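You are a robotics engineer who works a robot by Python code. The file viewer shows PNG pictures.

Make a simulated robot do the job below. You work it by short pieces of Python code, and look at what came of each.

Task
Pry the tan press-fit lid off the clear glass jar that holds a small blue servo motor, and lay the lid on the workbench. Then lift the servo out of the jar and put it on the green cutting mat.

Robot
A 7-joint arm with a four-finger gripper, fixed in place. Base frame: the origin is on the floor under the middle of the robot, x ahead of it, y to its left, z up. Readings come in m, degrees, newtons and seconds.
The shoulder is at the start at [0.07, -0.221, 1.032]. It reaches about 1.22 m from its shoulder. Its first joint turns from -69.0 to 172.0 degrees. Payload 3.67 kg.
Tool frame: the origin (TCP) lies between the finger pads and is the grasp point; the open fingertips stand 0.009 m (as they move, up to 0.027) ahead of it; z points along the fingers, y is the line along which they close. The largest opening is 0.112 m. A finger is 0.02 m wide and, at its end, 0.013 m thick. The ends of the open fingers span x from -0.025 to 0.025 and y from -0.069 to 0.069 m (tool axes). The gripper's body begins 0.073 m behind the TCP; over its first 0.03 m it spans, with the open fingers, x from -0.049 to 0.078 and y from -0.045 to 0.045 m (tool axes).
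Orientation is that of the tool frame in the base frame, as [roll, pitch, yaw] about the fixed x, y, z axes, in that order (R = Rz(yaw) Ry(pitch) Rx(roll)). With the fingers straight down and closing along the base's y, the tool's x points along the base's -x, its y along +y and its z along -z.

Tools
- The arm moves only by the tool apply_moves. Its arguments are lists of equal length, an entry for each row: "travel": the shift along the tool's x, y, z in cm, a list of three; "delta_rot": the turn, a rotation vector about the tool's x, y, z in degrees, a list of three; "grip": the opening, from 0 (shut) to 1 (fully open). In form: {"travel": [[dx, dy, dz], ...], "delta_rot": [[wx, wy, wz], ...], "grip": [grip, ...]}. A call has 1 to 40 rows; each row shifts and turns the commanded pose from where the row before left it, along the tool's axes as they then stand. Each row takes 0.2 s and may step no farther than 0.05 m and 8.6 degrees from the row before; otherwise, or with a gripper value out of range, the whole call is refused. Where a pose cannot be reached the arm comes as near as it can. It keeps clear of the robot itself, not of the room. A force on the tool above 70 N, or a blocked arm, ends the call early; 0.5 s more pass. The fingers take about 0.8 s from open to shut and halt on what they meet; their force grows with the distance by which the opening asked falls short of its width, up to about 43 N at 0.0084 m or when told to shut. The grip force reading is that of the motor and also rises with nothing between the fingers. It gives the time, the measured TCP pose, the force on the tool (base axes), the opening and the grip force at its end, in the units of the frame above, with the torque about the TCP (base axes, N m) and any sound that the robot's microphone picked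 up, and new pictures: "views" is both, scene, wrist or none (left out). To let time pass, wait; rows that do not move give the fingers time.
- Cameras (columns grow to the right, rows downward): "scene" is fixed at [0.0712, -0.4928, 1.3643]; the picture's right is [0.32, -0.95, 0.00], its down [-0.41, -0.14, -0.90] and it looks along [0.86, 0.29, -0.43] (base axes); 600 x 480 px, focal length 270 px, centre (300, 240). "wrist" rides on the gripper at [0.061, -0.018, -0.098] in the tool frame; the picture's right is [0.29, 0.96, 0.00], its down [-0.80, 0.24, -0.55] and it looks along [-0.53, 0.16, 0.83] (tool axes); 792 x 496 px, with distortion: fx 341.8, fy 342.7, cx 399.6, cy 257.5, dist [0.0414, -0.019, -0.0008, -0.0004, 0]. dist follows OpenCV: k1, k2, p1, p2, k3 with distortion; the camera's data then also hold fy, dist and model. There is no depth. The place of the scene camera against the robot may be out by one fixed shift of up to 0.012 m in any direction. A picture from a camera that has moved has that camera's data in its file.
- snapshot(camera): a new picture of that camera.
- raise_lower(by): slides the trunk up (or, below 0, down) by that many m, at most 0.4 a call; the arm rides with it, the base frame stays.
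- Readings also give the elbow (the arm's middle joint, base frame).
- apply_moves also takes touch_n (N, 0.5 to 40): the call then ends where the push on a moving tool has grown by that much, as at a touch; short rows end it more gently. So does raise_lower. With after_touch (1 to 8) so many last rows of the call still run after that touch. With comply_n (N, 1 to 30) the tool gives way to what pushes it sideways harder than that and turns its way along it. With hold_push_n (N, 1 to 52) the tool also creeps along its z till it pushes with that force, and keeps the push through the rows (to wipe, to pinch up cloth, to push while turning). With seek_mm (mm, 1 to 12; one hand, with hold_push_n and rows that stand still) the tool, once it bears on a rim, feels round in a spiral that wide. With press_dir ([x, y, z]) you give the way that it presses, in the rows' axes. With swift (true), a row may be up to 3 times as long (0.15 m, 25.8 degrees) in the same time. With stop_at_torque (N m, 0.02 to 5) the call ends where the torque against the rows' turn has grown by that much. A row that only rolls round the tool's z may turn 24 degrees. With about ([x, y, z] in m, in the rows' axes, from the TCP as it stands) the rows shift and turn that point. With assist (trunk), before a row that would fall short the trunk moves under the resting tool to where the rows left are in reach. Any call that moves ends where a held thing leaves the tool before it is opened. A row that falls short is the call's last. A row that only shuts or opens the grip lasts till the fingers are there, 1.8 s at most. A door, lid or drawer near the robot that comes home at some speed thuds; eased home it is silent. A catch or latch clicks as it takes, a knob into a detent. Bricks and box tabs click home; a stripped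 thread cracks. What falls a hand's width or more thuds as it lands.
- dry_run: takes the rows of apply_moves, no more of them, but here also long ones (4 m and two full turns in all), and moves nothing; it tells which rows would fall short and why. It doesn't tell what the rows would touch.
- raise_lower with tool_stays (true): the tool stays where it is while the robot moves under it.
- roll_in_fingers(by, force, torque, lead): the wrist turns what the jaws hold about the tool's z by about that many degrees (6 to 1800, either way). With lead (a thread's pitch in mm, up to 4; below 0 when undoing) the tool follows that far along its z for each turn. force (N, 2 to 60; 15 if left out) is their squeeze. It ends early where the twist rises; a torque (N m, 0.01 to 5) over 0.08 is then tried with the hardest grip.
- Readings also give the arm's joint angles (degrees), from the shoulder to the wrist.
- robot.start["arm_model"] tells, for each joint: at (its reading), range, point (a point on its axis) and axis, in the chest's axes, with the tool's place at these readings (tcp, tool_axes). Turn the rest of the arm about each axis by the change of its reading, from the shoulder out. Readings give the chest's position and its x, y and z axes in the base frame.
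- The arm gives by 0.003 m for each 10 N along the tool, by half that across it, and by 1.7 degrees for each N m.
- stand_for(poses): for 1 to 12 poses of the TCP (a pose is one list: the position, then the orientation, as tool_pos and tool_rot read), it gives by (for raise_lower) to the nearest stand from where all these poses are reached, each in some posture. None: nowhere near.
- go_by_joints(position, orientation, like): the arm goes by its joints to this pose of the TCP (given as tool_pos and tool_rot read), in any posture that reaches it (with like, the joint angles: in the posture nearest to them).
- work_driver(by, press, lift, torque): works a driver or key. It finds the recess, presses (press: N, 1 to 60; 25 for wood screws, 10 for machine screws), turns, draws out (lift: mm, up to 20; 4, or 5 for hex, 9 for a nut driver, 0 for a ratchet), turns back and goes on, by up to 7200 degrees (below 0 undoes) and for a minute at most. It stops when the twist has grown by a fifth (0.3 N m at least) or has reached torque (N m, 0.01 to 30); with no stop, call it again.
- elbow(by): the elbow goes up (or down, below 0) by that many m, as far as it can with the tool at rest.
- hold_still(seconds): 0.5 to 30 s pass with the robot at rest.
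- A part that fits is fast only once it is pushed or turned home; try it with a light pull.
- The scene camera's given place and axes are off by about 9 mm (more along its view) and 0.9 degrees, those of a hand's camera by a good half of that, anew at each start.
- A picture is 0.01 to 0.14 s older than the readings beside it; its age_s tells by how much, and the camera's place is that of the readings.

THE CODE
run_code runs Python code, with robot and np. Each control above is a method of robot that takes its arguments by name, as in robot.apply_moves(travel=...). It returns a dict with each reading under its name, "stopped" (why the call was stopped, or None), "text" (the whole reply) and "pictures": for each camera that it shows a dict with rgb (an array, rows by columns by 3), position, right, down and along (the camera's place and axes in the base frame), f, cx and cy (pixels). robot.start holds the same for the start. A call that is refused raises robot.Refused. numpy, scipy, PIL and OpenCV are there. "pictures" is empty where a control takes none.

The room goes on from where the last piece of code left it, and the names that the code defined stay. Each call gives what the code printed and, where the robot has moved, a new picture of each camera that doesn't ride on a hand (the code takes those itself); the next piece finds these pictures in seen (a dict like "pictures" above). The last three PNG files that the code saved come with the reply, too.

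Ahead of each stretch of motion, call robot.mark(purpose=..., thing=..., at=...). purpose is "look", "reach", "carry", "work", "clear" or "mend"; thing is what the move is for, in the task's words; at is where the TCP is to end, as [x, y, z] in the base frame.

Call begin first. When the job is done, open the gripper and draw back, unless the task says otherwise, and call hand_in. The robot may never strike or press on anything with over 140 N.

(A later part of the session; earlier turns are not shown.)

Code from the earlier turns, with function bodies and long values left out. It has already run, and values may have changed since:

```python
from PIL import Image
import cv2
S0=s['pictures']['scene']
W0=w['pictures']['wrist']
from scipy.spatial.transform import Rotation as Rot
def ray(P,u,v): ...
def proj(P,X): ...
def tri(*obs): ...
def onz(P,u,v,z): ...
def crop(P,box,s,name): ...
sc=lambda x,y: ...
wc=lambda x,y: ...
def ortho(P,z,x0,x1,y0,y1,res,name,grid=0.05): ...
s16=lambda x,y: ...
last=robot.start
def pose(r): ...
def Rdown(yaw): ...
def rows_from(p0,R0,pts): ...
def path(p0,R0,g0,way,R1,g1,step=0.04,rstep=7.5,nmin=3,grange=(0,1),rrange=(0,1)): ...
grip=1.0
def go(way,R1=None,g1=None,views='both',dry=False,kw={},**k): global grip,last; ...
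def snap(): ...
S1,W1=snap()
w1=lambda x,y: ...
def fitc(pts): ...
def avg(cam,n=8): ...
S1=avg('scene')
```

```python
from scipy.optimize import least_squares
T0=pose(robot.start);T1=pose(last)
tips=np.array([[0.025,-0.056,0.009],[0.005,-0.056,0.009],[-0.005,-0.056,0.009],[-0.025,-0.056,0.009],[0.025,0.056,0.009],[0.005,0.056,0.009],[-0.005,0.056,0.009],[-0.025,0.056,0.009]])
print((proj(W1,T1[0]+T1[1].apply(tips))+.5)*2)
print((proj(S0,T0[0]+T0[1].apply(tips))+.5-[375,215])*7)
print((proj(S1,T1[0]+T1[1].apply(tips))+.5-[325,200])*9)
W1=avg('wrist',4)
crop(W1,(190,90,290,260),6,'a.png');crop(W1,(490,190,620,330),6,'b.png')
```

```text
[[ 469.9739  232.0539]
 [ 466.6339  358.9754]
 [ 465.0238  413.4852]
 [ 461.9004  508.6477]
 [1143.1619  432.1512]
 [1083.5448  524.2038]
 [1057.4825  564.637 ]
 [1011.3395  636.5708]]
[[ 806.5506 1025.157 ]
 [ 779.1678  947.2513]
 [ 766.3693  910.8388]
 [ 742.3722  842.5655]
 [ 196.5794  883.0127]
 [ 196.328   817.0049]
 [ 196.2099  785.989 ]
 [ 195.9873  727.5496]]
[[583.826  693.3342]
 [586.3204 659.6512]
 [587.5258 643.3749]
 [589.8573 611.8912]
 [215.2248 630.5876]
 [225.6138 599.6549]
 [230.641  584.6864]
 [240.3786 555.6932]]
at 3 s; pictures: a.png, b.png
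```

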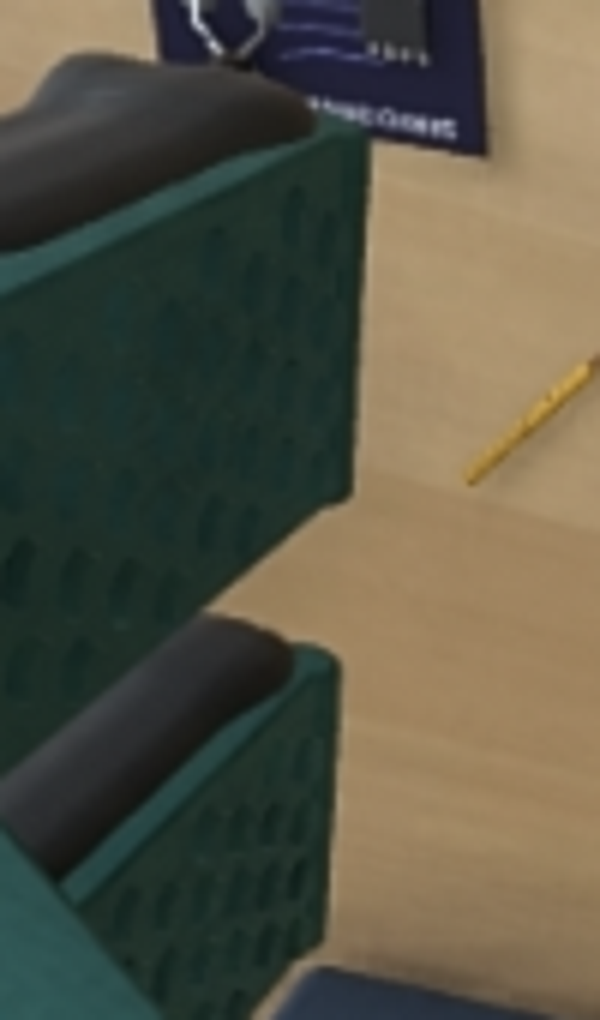

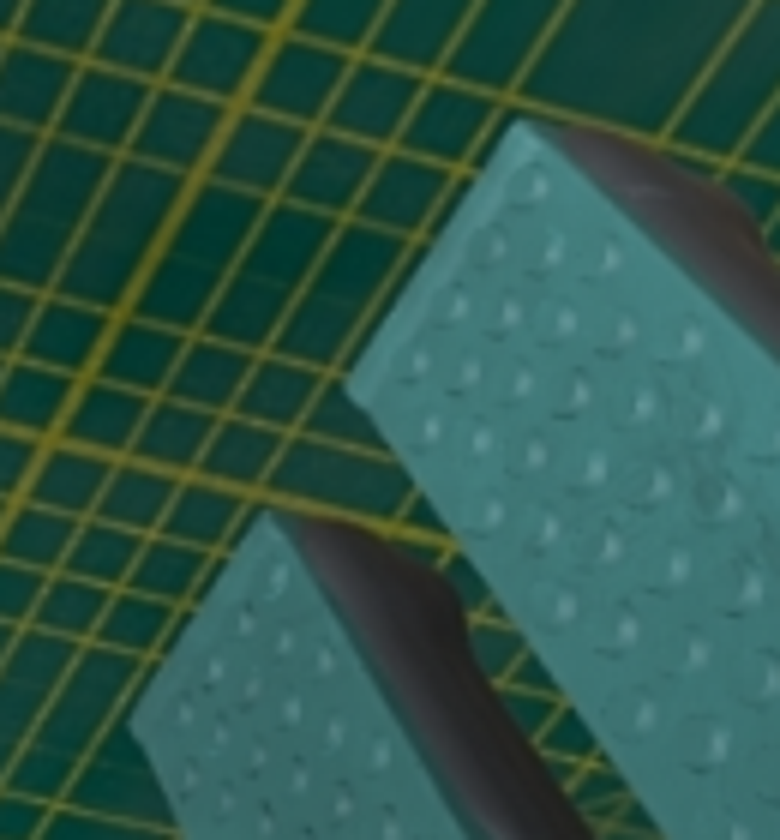

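```python
def corr(P,x):
    d=x[:6] if 'dist' in P else x[6:12]
    B=np.stack([P['right'],P['down'],P['along']],1);B2=B@Rot.from_rotvec(d[3:]).as_matrix()
    Q=dict(P);Q['position']=np.array(P['position'])+B@d[:3];Q['right'],Q['down'],Q['along']=B2.T;return Q
ca=lambda x,y:(190+x/6-.5,90+y/6-.5);cb=lambda x,y:(490+x/6-.5,190+y/6-.5)
tipuv=np.array([ca(372,135),ca(352,497),ca(342,655),ca(324,942),cb(520,118),cb(344,388),cb(268,510),cb(129,724)])
s1=lambda x,y:(S1,325+x/9-.5,200+y/9-.5)
s2=lambda x,y:(S0,180+x/6-.5,200+y/6-.5)
feats=[([wc(749,646),w1(621,121),s1(532,1113)],0),
([wc(709,656),w1(539,152),s1(616,1097)],0.001),([wc(657,651),w1(425,132),s1(743,1105)],0.001),([wc(706,682),w1(543,232),s1(612,1038)],0.002),
([wc(932,672),w1(1012,201),s1(92,1047)],0.002),([wc(793,632),w1(716,65)],0),([w1(791,712),s1(222,614)],0.002),([w1(560,318),s1(586,973),wc(708,710)],0.001),([w1(1353,463),s2(606,557)],0.004)]
gs=lambda x,y:(375+x/7-.5,215+y/7-.5)
def res(x):
    r=list(x[:3]/0.003)+list(x[3:6]/0.006)+list(x[6:9]/0.006)+list(x[9:12]/0.01)
    tp=tips.copy();tp[:,1]=np.sign(tp[:,1])*x[13];r.append((x[13]-0.0555)/0.001)
    r+=list(((proj(corr(W1,x),T1[0]+T1[1].apply(tp))-tipuv)/1.5).ravel())
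    r+=list(((proj(corr(S0,x),T0[0]+T0[1].apply(tp[[0,3,4]]))-np.array([gs(765,985),gs(698,805),gs(148,845)]))/1.0).ravel())
    r+=list(((proj(corr(S1,x),T1[0]+T1[1].apply(tp[[0,4]]))-np.array([s1(548,668)[1:],s1(175,605)[1:]]))/1.0).ravel())
    for i,(obs,h) in enumerate(feats):
        X=np.r_[x[14+2*i:16+2*i],x[12]+h]
        for P,u,v in obs:r+=list((proj(corr(P,x),X)[0]-[u,v])/(0.8 if 'dist' in P else 0.5))
    return np.array(r)
def solve():
    x0=np.r_[np.zeros(12),0.775,0.0555,np.concatenate([onz(*o[0],0.775)[:2] for o,h in feats])]
    s=least_squares(res,x0,x_scale=0.001);sd=np.sqrt(np.diag(np.linalg.inv(s.jac.T@s.jac)))
    print(s.x[:14],sd[:14],'rms',np.sqrt(np.mean(s.fun**2)));return s.x
XC=solve()
print(XC[14:].reshape(-1,2))
c6=lambda x,y:(320+x/6-.5,90+y/6-.5)
lidW1=[c6(*p) for p in [(105,700),(135,850),(230,985),(380,1055),(520,1068),(700,1028),(850,915),(920,760),(925,640),(880,510),(790,405),(660,338),(520,322),(380,345),(250,415),(160,520)]]
lidS=[s1(*p)[1:] for p in [(208,715),(230,682),(290,663),(360,672),(420,702),(446,745),(420,780),(360,793),(290,785),(235,758)]]
for z in (0.865,0.87,0.875,0.88,0.885,0.89):
    print(z,fitc([onz(corr(W1,XC),u,v,z) for u,v in lidW1]),fitc([onz(corr(S1,XC),u,v,z) for u,v in lidS]))
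foot=[c6(*p) for p in [(245,245),(290,180),(350,130),(430,93),(510,84),(590,97),(670,140),(735,205),(765,265)]]
print('foot',fitc([onz(corr(W1,XC),u,v,XC[12]+0.002) for u,v in foot]))
```

```text
[-0.0046  0.0028 -0.0039  0.0005  0.0079 -0.0038  0.0052  0.0054 -0.0006
 -0.0039  0.0068 -0.0001  0.7795  0.0564] [0.0005 0.0005 0.001  0.0028 0.0028 0.0026 0.0029 0.0025 0.0027 0.0031
 0.0029 0.0041 0.0015 0.0005] rms 0.4923987486419139
[[ 0.745  -0.5438]
 [ 0.7636 -0.5709]
 [ 0.7697 -0.6107]
 [ 0.791  -0.5671]
 [ 0.7272 -0.3966]
 [ 0.7186 -0.5149]
 [ 1.0291 -0.3946]
 [ 0.8236 -0.5577]
 [ 0.7836 -0.1922]]
0.865 (array([ 0.8011, -0.4552]), np.float64(0.04474745125413669), np.float64(0.0004914809009409797)) (array([ 0.8251, -0.4569]), np.float64(0.041247918702209174), np.float64(0.0005047821276768104))
0.87 (array([ 0.7988, -0.4561]), np.float64(0.04364675934111815), np.float64(0.00047939151846436683)) (array([ 0.8175, -0.4573]), np.float64(0.040831012535182634), np.float64(0.0004996801300814897))
0.875 (array([ 0.7965, -0.4569]), np.float64(0.04254606742810603), np.float64(0.0004673021359877786)) (array([ 0.8098, -0.4578]), np.float64(0.04041410636817684), np.float64(0.0004945781324861048))
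0.88 (array([ 0.7942, -0.4578]), np.float64(0.041445375515104195), np.float64(0.000455212753511198)) (array([ 0.8022, -0.4582]), np.float64(0.03999720020115358), np.float64(0.0004894761348907794))
0.885 (array([ 0.7919, -0.4586]), np.float64(0.04034468360208839), np.float64(0.00044312337103458665)) (array([ 0.7946, -0.4586]), np.float64(0.03958029403412106), np.float64(0.0004843741372954563))
0.89 (array([ 0.7896, -0.4594]), np.float64(0.03924399168908785), np.float64(0.0004310339885580288)) (array([ 0.7869, -0.459 ]), np.float64(0.03916338786710167), np.float64(0.00047927213970009344))
foot (array([ 0.7899, -0.4593]), np.float64(0.03960463145852585), np.float64(8.980760047858883e-05))
at 3 s; pictures: none, as the robot has not moved
```

```python
def ontool(P,T,u,v,xt):
    o,d=ray(P,u,v);o=T[1].inv().apply(o-T[0]);d=T[1].inv().apply(d);return o+d*(xt-o[0])/d[0]
S0c=corr(S0,XC);W1c=corr(W1,XC);S1c=corr(S1,XC);W0c=corr(W0,XC)
for n,a,b in [('knuckle-',gs(924,806),wc(153,269)),('knuckle+',gs(123,645),wc(1428,616)),('pivot+',gs(378,538),wc(1357,866))]:
    X,e=tri((S0c,*a),(W0c,*b[1:]));print(n,T0[1].inv().apply(X-T0[0]),e,ontool(S0c,T0,*a,0.026),ontool(W0c,T0,*b[1:],0.026))
for xt in (0.026,0.028,0.03,0.032):print(xt,ontool(W0c,T0,*wc(463,692)[1:],xt),ontool(W0c,T0,*wc(1357,866)[1:],xt))
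def circ(c,R,z,n=90):
    a=np.linspace(0,2*np.pi,n);return np.c_[c[0]+R*np.cos(a),c[1]+R*np.sin(a),np.full(n,z)]
def overlay(P,box,s,curves,name):
    im=np.array(Image.fromarray(P['rgb']).crop(box).resize(((box[2]-box[0])*s,(box[3]-box[1])*s),Image.BICUBIC))
    for C in curves:
        for p in (proj(P,C)+.5-box[:2])*s: cv2.circle(im,(int(p[0]),int(p[1])),1,(255,0,0),-1)
    Image.fromarray(im).save(name)
C=np.array([0.7903,-0.4592])
overlay(S1c,(335,260,395,325),16,[circ(C,.04,.888),circ(C,.04,.871),circ(C,.0396,.78)],'s.png')
overlay(W1c,(320,90,490,280),6,[circ(C,.04,.888),circ(C,.04,.871),circ(C,.0396,.78)],'w.png')
```

```text
knuckle- [ 0.027  -0.0687 -0.0428] [7.160359830597959e-05, 7.160359830598681e-05] [ 0.026  -0.0691 -0.042 ] [ 0.026  -0.0703 -0.0408]
knuckle+ [ 0.0245  0.0694 -0.0397] [0.0010619250093868093, 0.0010619250093866482] [ 0.026   0.07   -0.0421] [ 0.026   0.0665 -0.0407]
pivot+ [ 0.0238  0.0288 -0.0765] [0.000170710749342418, 0.00017071074934252683] [ 0.026   0.0293 -0.0782] [ 0.026   0.0256 -0.0781]
0.026 [ 0.026  -0.0305 -0.0782] [ 0.026   0.0256 -0.0781]
0.028 [ 0.028  -0.03   -0.0797] [ 0.028   0.0226 -0.0797]
0.03 [ 0.03   -0.0294 -0.0813] [ 0.03    0.0195 -0.0813]
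0.032 [ 0.032  -0.0289 -0.0829] [ 0.032   0.0165 -0.0829]
at 3 s; pictures: s.png, w.png
```

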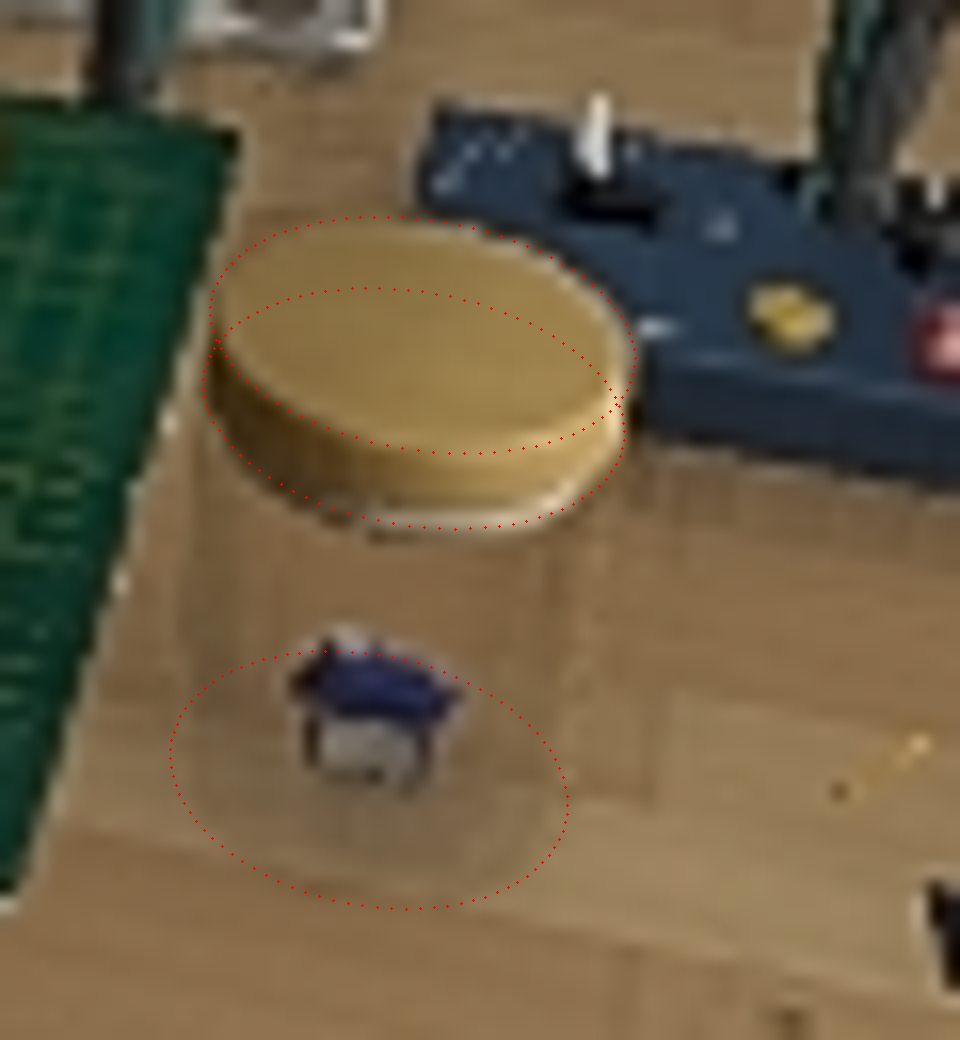

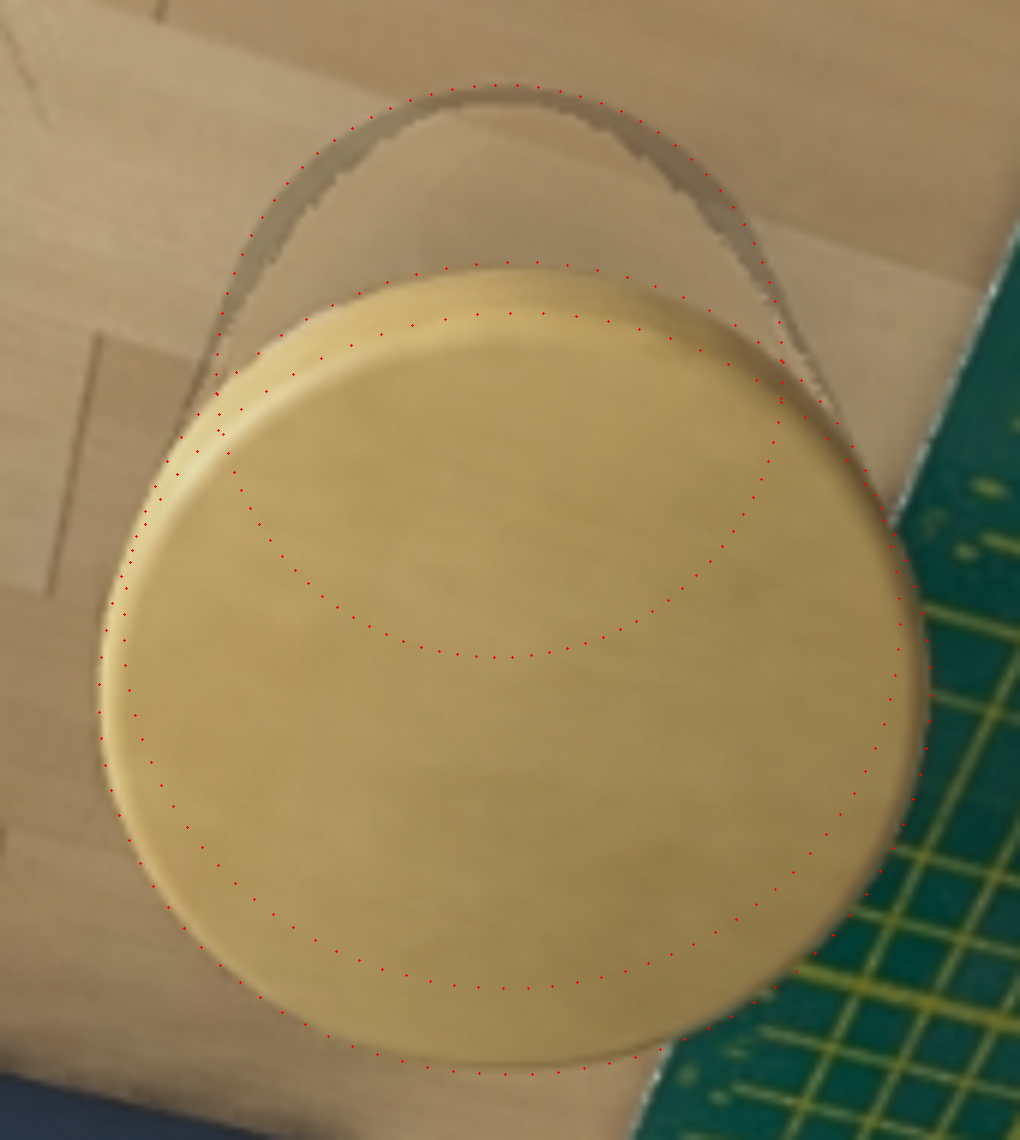

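```python
robot.mark(purpose='reach',thing='tan press-fit lid',at=[0.7903,-0.4592,0.8975])
r=go([[0.7903,-0.4592,0.925],[0.7903,-0.4592,0.8975]],Rdown(0),step=0.02)
S2,W2=avg('scene'),avg('wrist',4);T2=pose(last)
W2c=corr(W2,XC)
overlay(W2c,(0,0,792,496),2,[circ(C,.04,.888),circ(C,.04,.874),circ(C,.0396,.78)],'w.png')
crop(S2,(325,220,405,325),10,'s.png')
```

```text
time_s: 4.7
tool_pos: [0.7888, -0.4597, 0.8958]
tool_rot: [-180.0, 0.1, 179.9]
ft_force: [0.3, 0.3, -0.1]
wrist_torque: [0.0, -0.02, 0.01]
width: 0.1118
gripper_force: 0.0
joint angles: [133.3, -4.6, -33.3, 89.3, 32.9, -55.3, -41.7]
elbow: [0.468, -0.2015, 1.3667]
joints allow a turn about the tool's z of: [210.0, -190.0]
trunk travel left (down, up): [-0.48, 0.36]
chest position: [0.0001, -0.0012, 1.0321]
chest axes: [[1.0, 0.0, -0.0001], [0.0, 1.0, 0.0003], [0.0001, -0.0003, 1.0]]
at 5 s; pictures: scene, w.png, s.png
```

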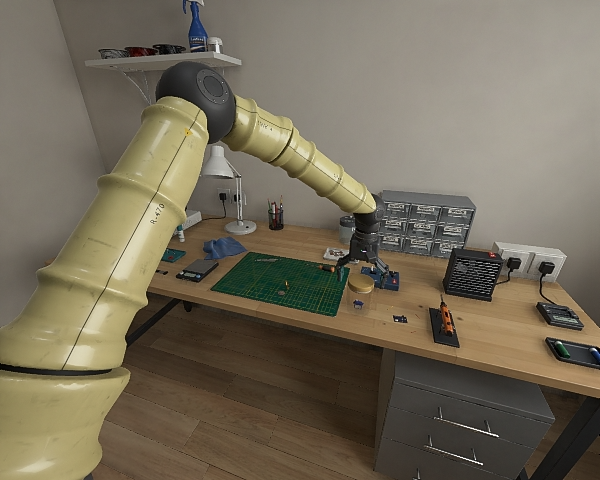

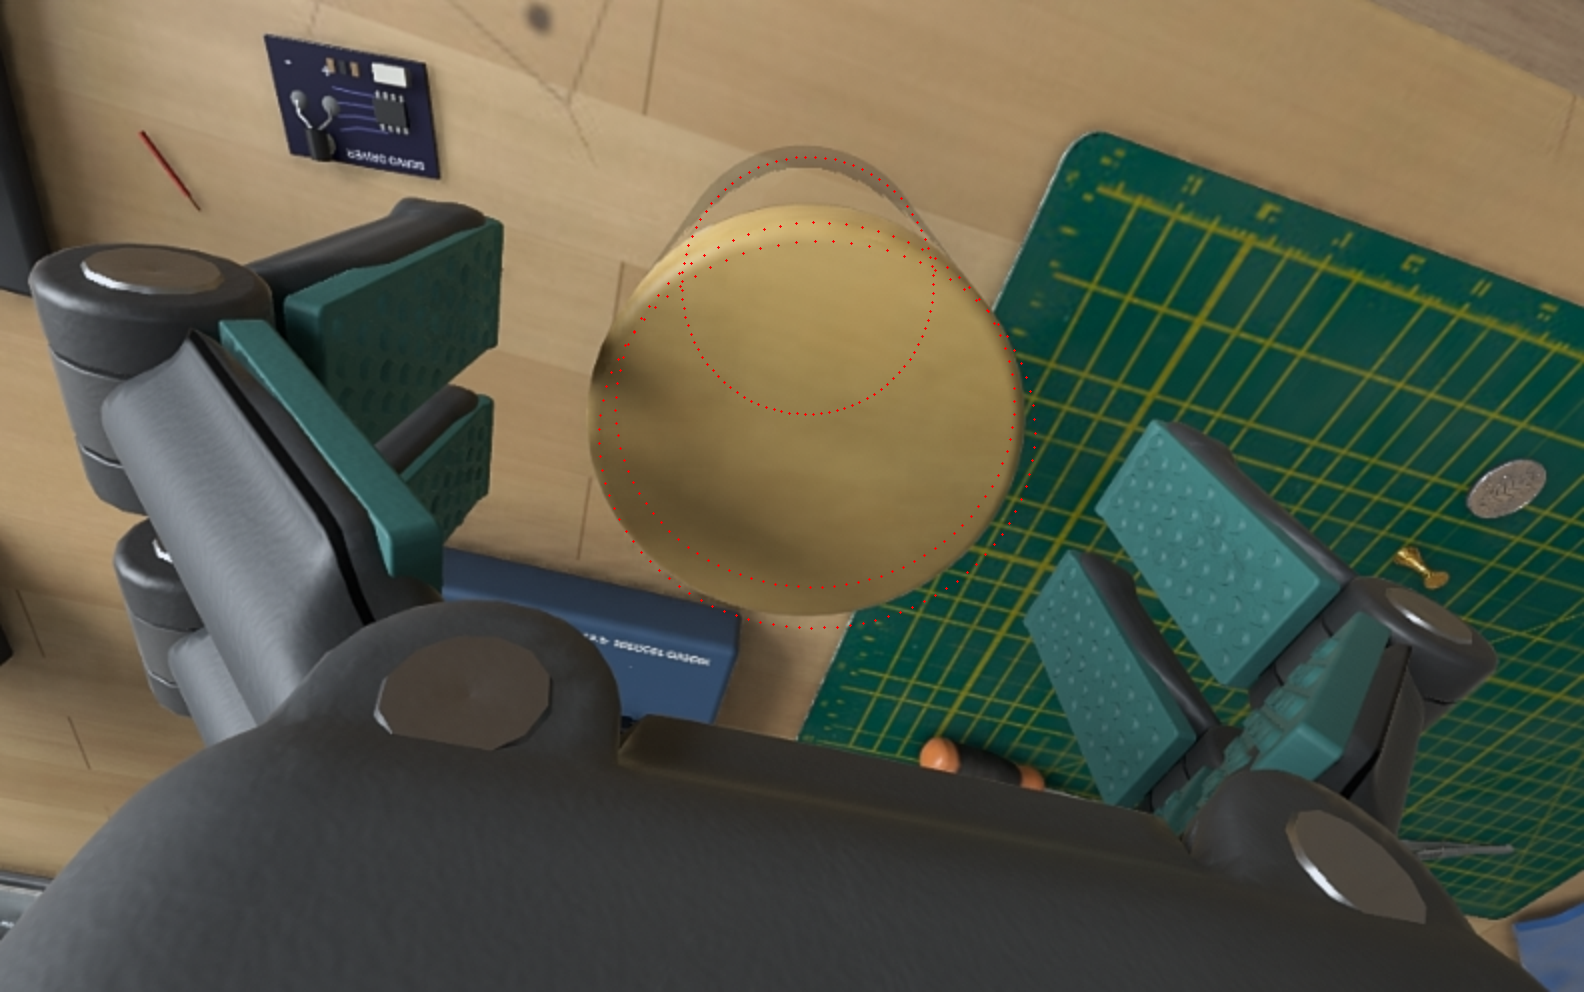

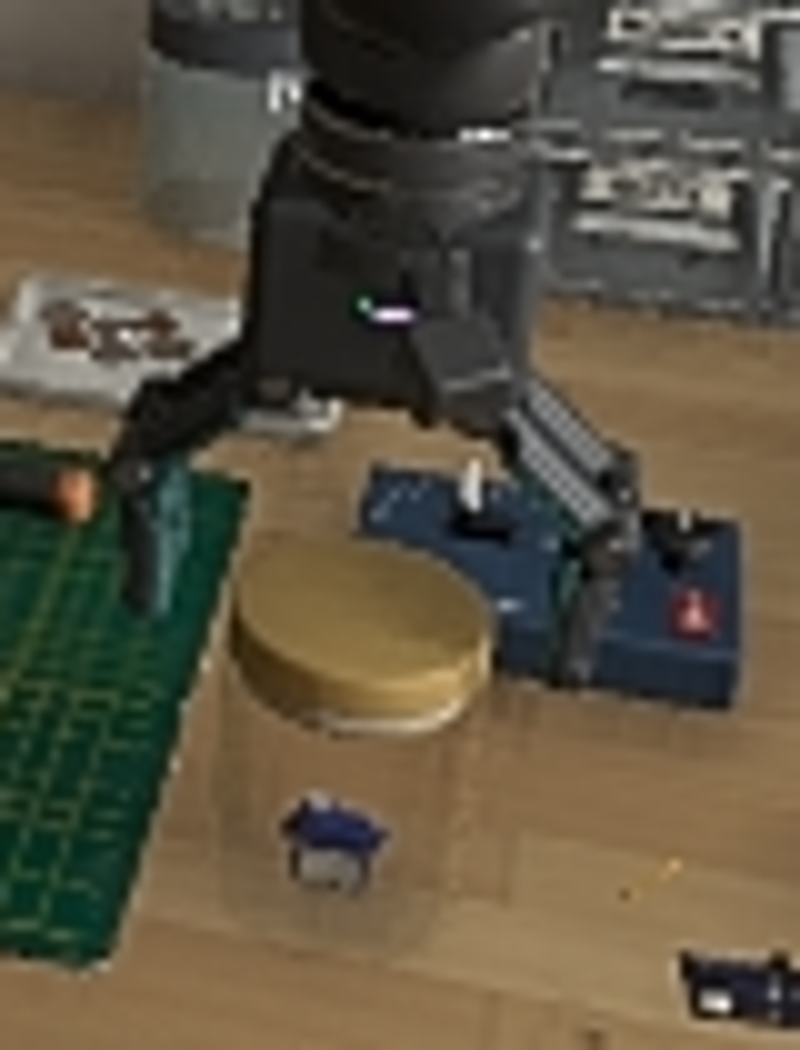

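```python
w2=lambda x,y:(W2,x/2-.5,y/2-.5)
lidW2=[w2(*p)[1:] for p in [(588,410),(600,490),(650,560),(720,600),(800,616),(880,603),(950,560),(1005,490),(1024,410),(1005,335),(950,278),(880,240),(800,228),(720,243),(650,290),(605,350)]]
for z in (0.88,0.885,0.888,0.89):print(z,fitc([onz(W2c,u,v,z) for u,v in lidW2]))
for p,i in [((539,17),0),((426,63),1),((264,34),2),((441,179),3),((1088,134),4)]:
    print(onz(W2c,*w2(*p)[1:],XC[12]+feats[i][1])[:2]-XC[14+2*i:16+2*i])
print((proj(corr(S2,XC),T2[0]+T2[1].apply(tips))+.5-[325,220])*10)
```

```text
0.88 (array([ 0.7924, -0.4608]), np.float64(0.042011724509544296), np.float64(0.0003971000643899049))
0.885 (array([ 0.7898, -0.4617]), np.float64(0.04025195130381312), np.float64(0.0003804664683766616))
0.888 (array([ 0.7882, -0.4622]), np.float64(0.0391960873803659), np.float64(0.0003704863107687131))
0.89 (array([ 0.7872, -0.4626]), np.float64(0.03849217809806951), np.float64(0.00036383287236341417))
[-0.002  -0.0024]
[-0.0019 -0.0023]
[-0.0022 -0.0019]
[-0.0023 -0.0018]
[-0.0024 -0.0019]
[[546.4659 693.4197]
 [550.821  655.6437]
 [552.9304 637.3465]
 [557.0199 601.8736]
 [168.1509 623.5009]
 [180.0151 588.5642]
 [185.7686 571.622 ]
 [196.9357 538.738 ]]
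at 5 s; pictures: none, as the robot has not moved
```

```python
def rel(steps,views='none',show=True,**kw):
    """steps: list of (dp base m, rotvec base deg, grip)"""
    global last,grip
    R=pose(last)[1];T=[];D=[];G=[]
    for dp,rv,g in steps:
        T.append((R.inv().apply(dp)*100).tolist());d=R.inv().apply(rv);D.append(d.tolist());G.append(float(g));R=R*Rot.from_rotvec(d,degrees=True)
    if views!='none':kw['views']=views
    last=robot.apply_moves(travel=T,delta_rot=D,grip=G,**kw);grip=G[-1]
    if show:brief(last)
    return last
def brief(r):
    print(' | '.join(l for l in r['text'].split('\n') if not l.startswith(('chest','trunk','elbow','joint'))))
Z=[0,0,0]
robot.mark(purpose='reach',thing='tan press-fit lid',at=[0.789,-0.4615,0.8965])
rel([([0,-0.001,0.0004],Z,0.88),([0,-0.001,0.0003],Z,0.77),(Z,Z,0.71),(Z,Z,0.63),(Z,Z,0.63),(Z,Z,0.63)])
S3,W3=avg('scene'),avg('wrist',4);T3=pose(last)
crop(W3,(0,0,792,496),2,'w.png');crop(S3,(325,220,405,325),10,'s.png')
```

```text
time_s: 6.1 | tool_pos: [0.7917, -0.4618, 0.8978] | tool_rot: [179.9, 0.2, 180.0] | ft_force: [0.1, 0.2, 1.1] | mean force: [0.54, 1.01, 1.08] | wrist_torque: [0.03, -0.06, 0.03] | width: 0.0784 | gripper_force: 33.4
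at 6 s; pictures: scene, w.png, s.png
```

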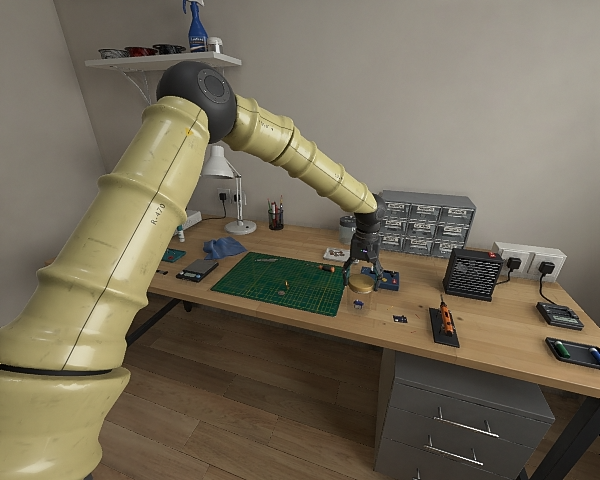

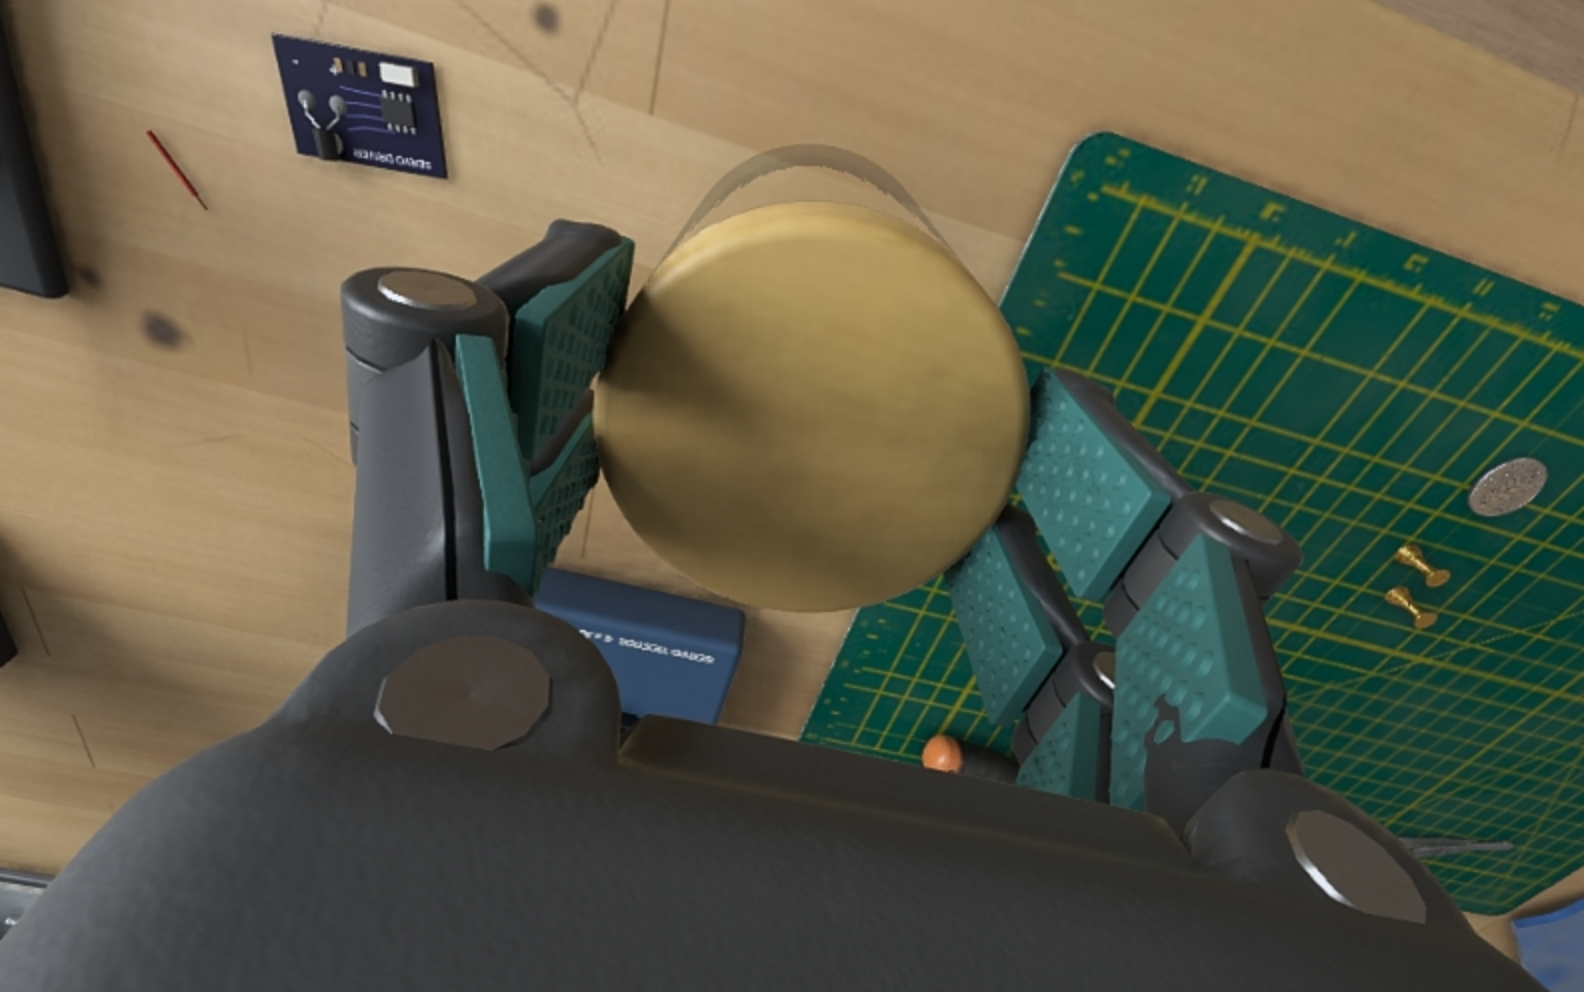

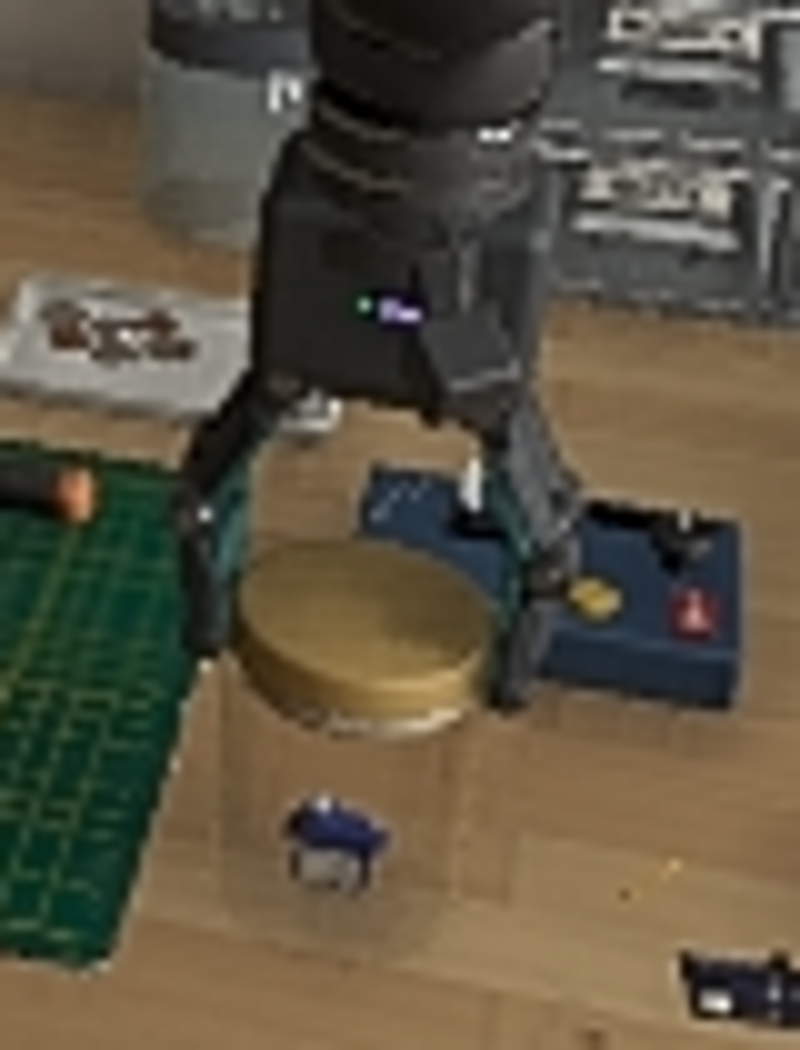

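```python
robot.mark(purpose='work',thing='tan press-fit lid',at=[0.790,-0.463,0.900])
rel([(Z,[1,0,0],0.63)]*4+[(Z,Z,0.63)]*2,about=[0,-0.039,0.021])
S4,W4=avg('scene'),avg('wrist',4);T4=pose(last)
crop(W4,(0,0,792,496),2,'w.png');crop(S4,(325,220,405,325),10,'s.png')
```

```text
time_s: 7.6 | tool_pos: [0.7913, -0.4626, 0.9003] | tool_rot: [176.2, -0.1, 180.0] | ft_force: [-0.1, -1.0, -0.5] | mean force: [-0.09, -1.63, -0.05] | wrist_torque: [-0.22, 0.03, -0.02] | width: 0.0784 | gripper_force: 33.9
at 8 s; pictures: scene, w.png, s.png
```

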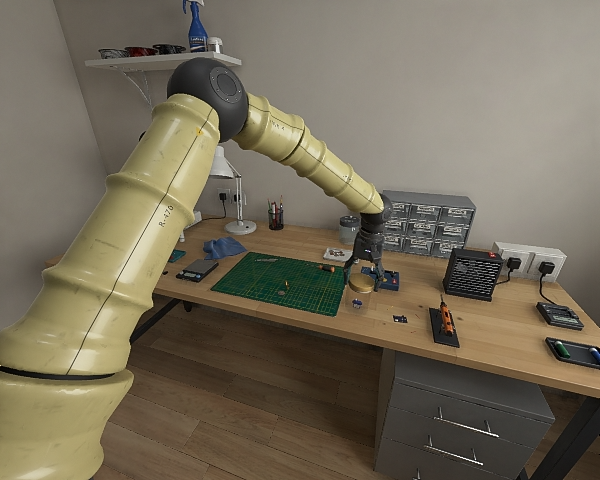

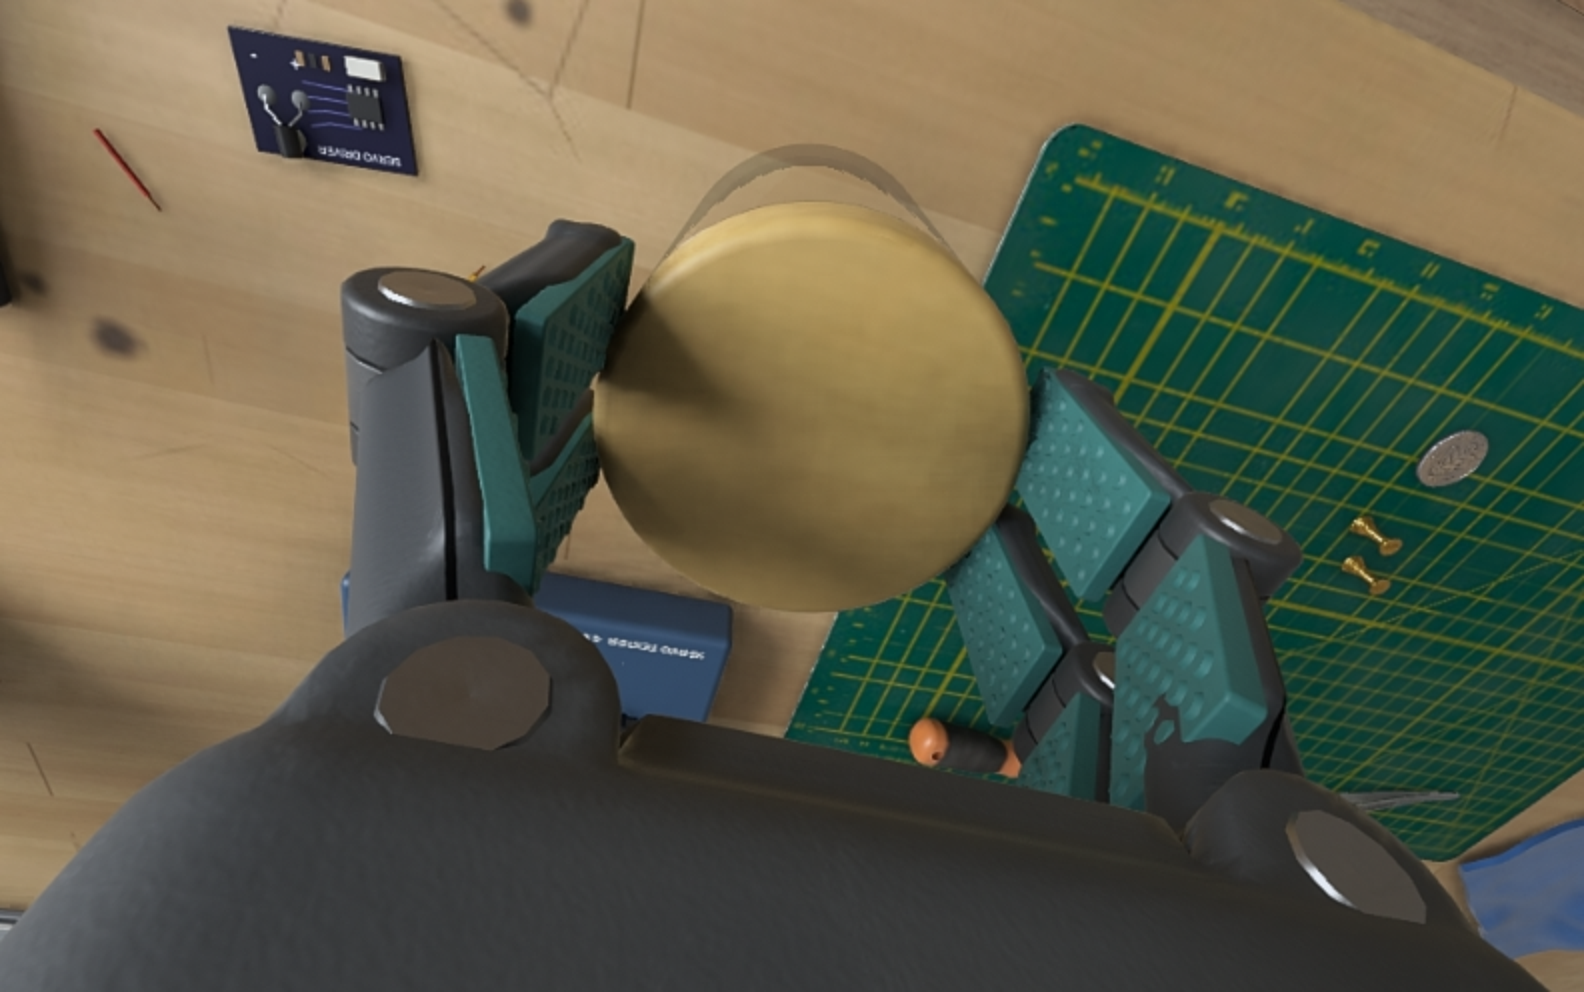

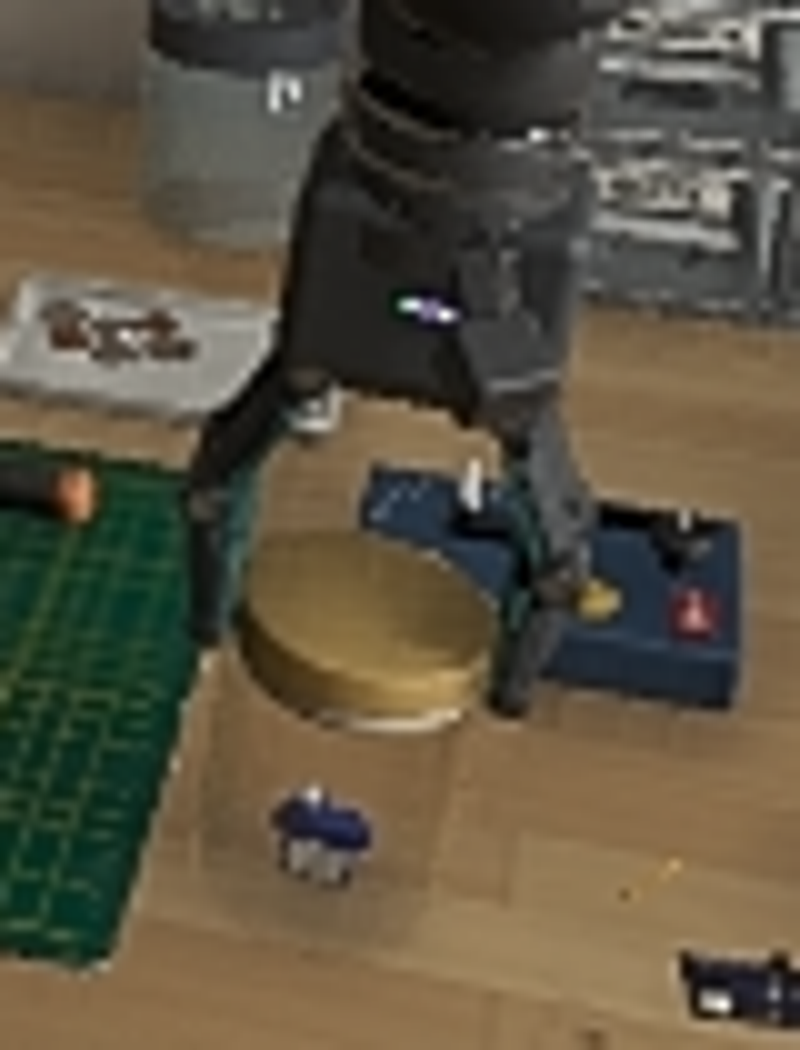

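```python
robot.mark(purpose='work',thing='tan press-fit lid',at=[0.790,-0.463,0.905])
rel([([0,0,0.0015],Z,0.63)]*3+[(Z,Z,0.63)]*4)
S5,W5=avg('scene'),avg('wrist',4);T5=pose(last)
crop(W5,(0,0,792,496),2,'w.png');crop(S5,(325,220,405,325),10,'s.png')
```

```text
time_s: 9.0 | tool_pos: [0.791, -0.4628, 0.9025] | tool_rot: [175.9, 0.0, 180.0] | ft_force: [-0.6, -0.2, -3.2] | mean force: [-0.12, -0.03, -2.99] | wrist_torque: [-0.03, 0.01, 0.0] | width: 0.0784 | gripper_force: 34.0
at 9 s; pictures: scene, w.png, s.png
```

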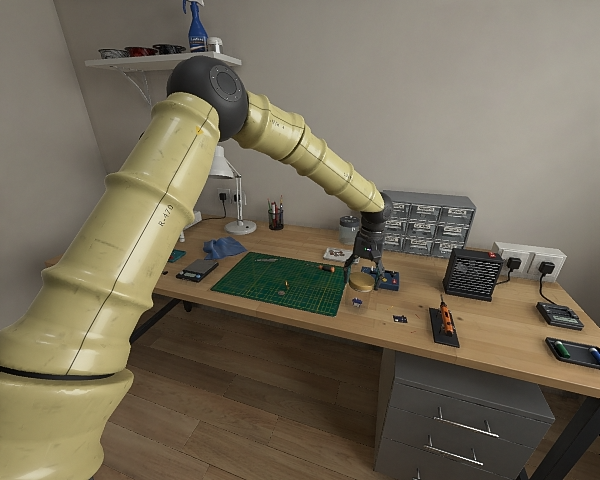

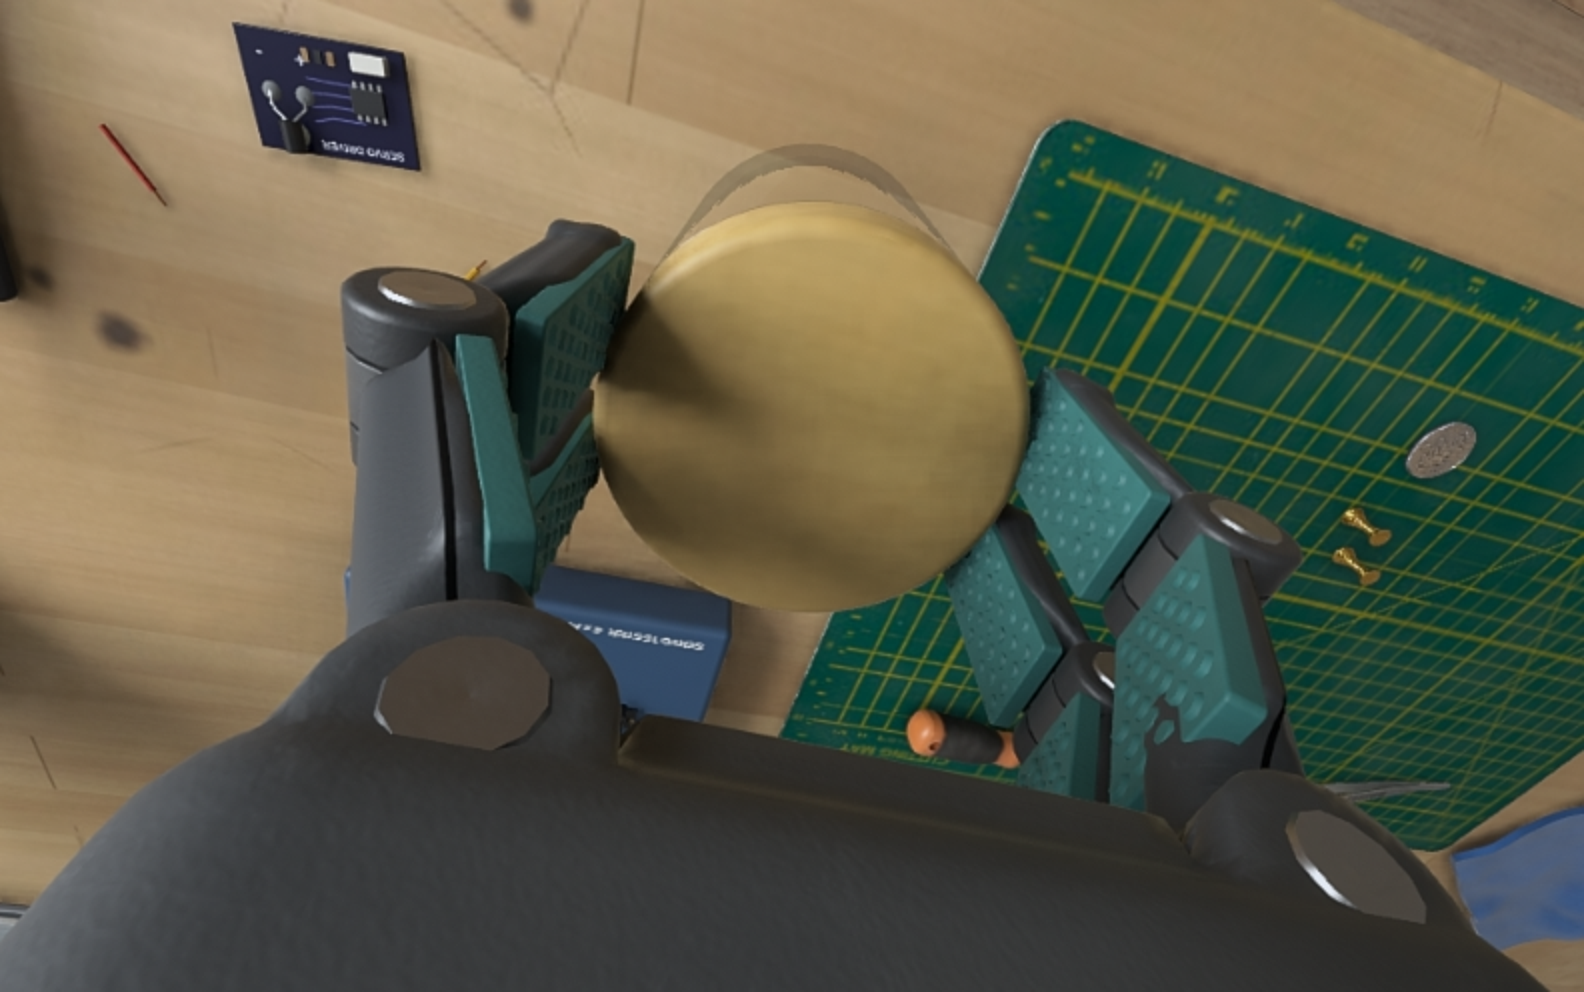

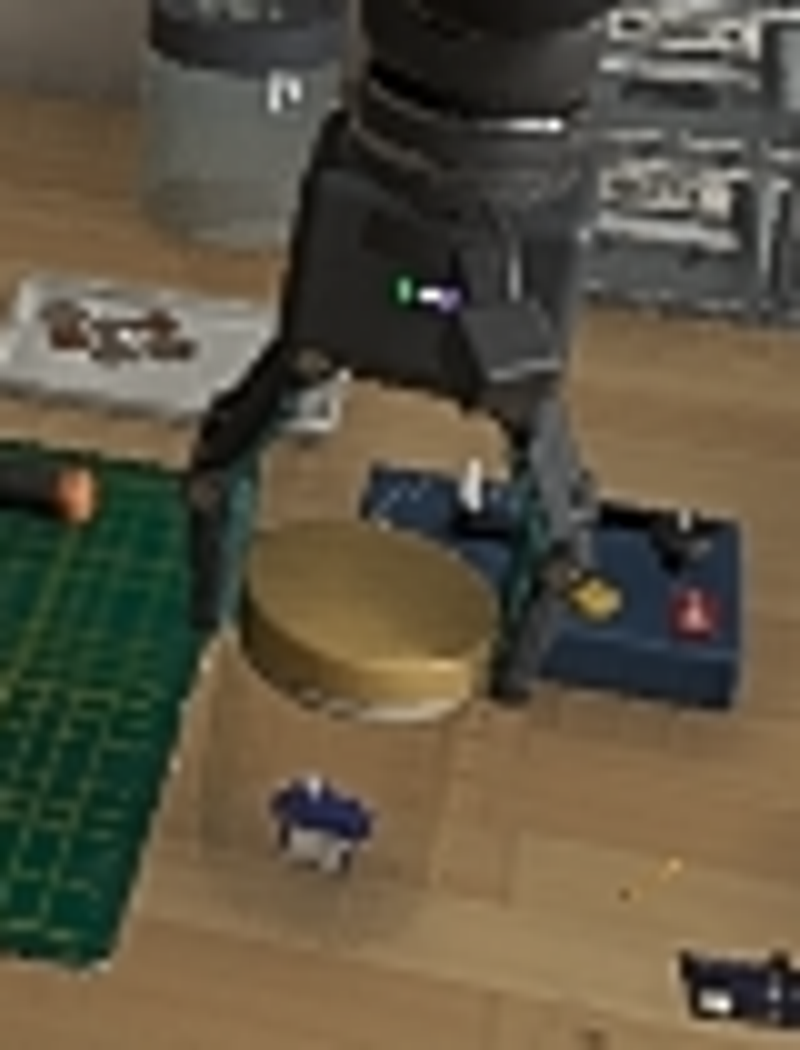

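```python
robot.mark(purpose='work',thing='tan press-fit lid',at=[0.790,-0.457,0.896])
rel([([0,0,-0.0022],Z,0.60)]*4+[(Z,Z,0.60)]*2)
rel([([0,0.0015,0],Z,0.60)]*4+[(Z,Z,0.60)]*2)
def look(n=6):
    global S,W,T
    S,W=avg('scene',n),avg('wrist',3);T=pose(last)
    crop(W,(0,0,792,496),2,'w.png');crop(S,(315,220,415,330),9,'s.png')
look()
```

```text
time_s: 10.3 | tool_pos: [0.7909, -0.4618, 0.8995] | tool_rot: [176.2, -0.1, -179.9] | ft_force: [0.1, 0.8, 5.9] | mean force: [-0.92, 1.14, 6.11] | wrist_torque: [-0.15, 0.09, 0.02] | width: 0.0784 | gripper_force: 42.3
time_s: 11.6 | tool_pos: [0.7915, -0.4574, 0.8988] | tool_rot: [177.0, 0.1, -179.9] | ft_force: [-0.8, -2.3, 6.2] | mean force: [-0.05, -2.44, 5.89] | wrist_torque: [-0.47, 0.06, 0.01] | width: 0.0784 | gripper_force: 43.0
at 12 s; pictures: scene, w.png, s.png
```

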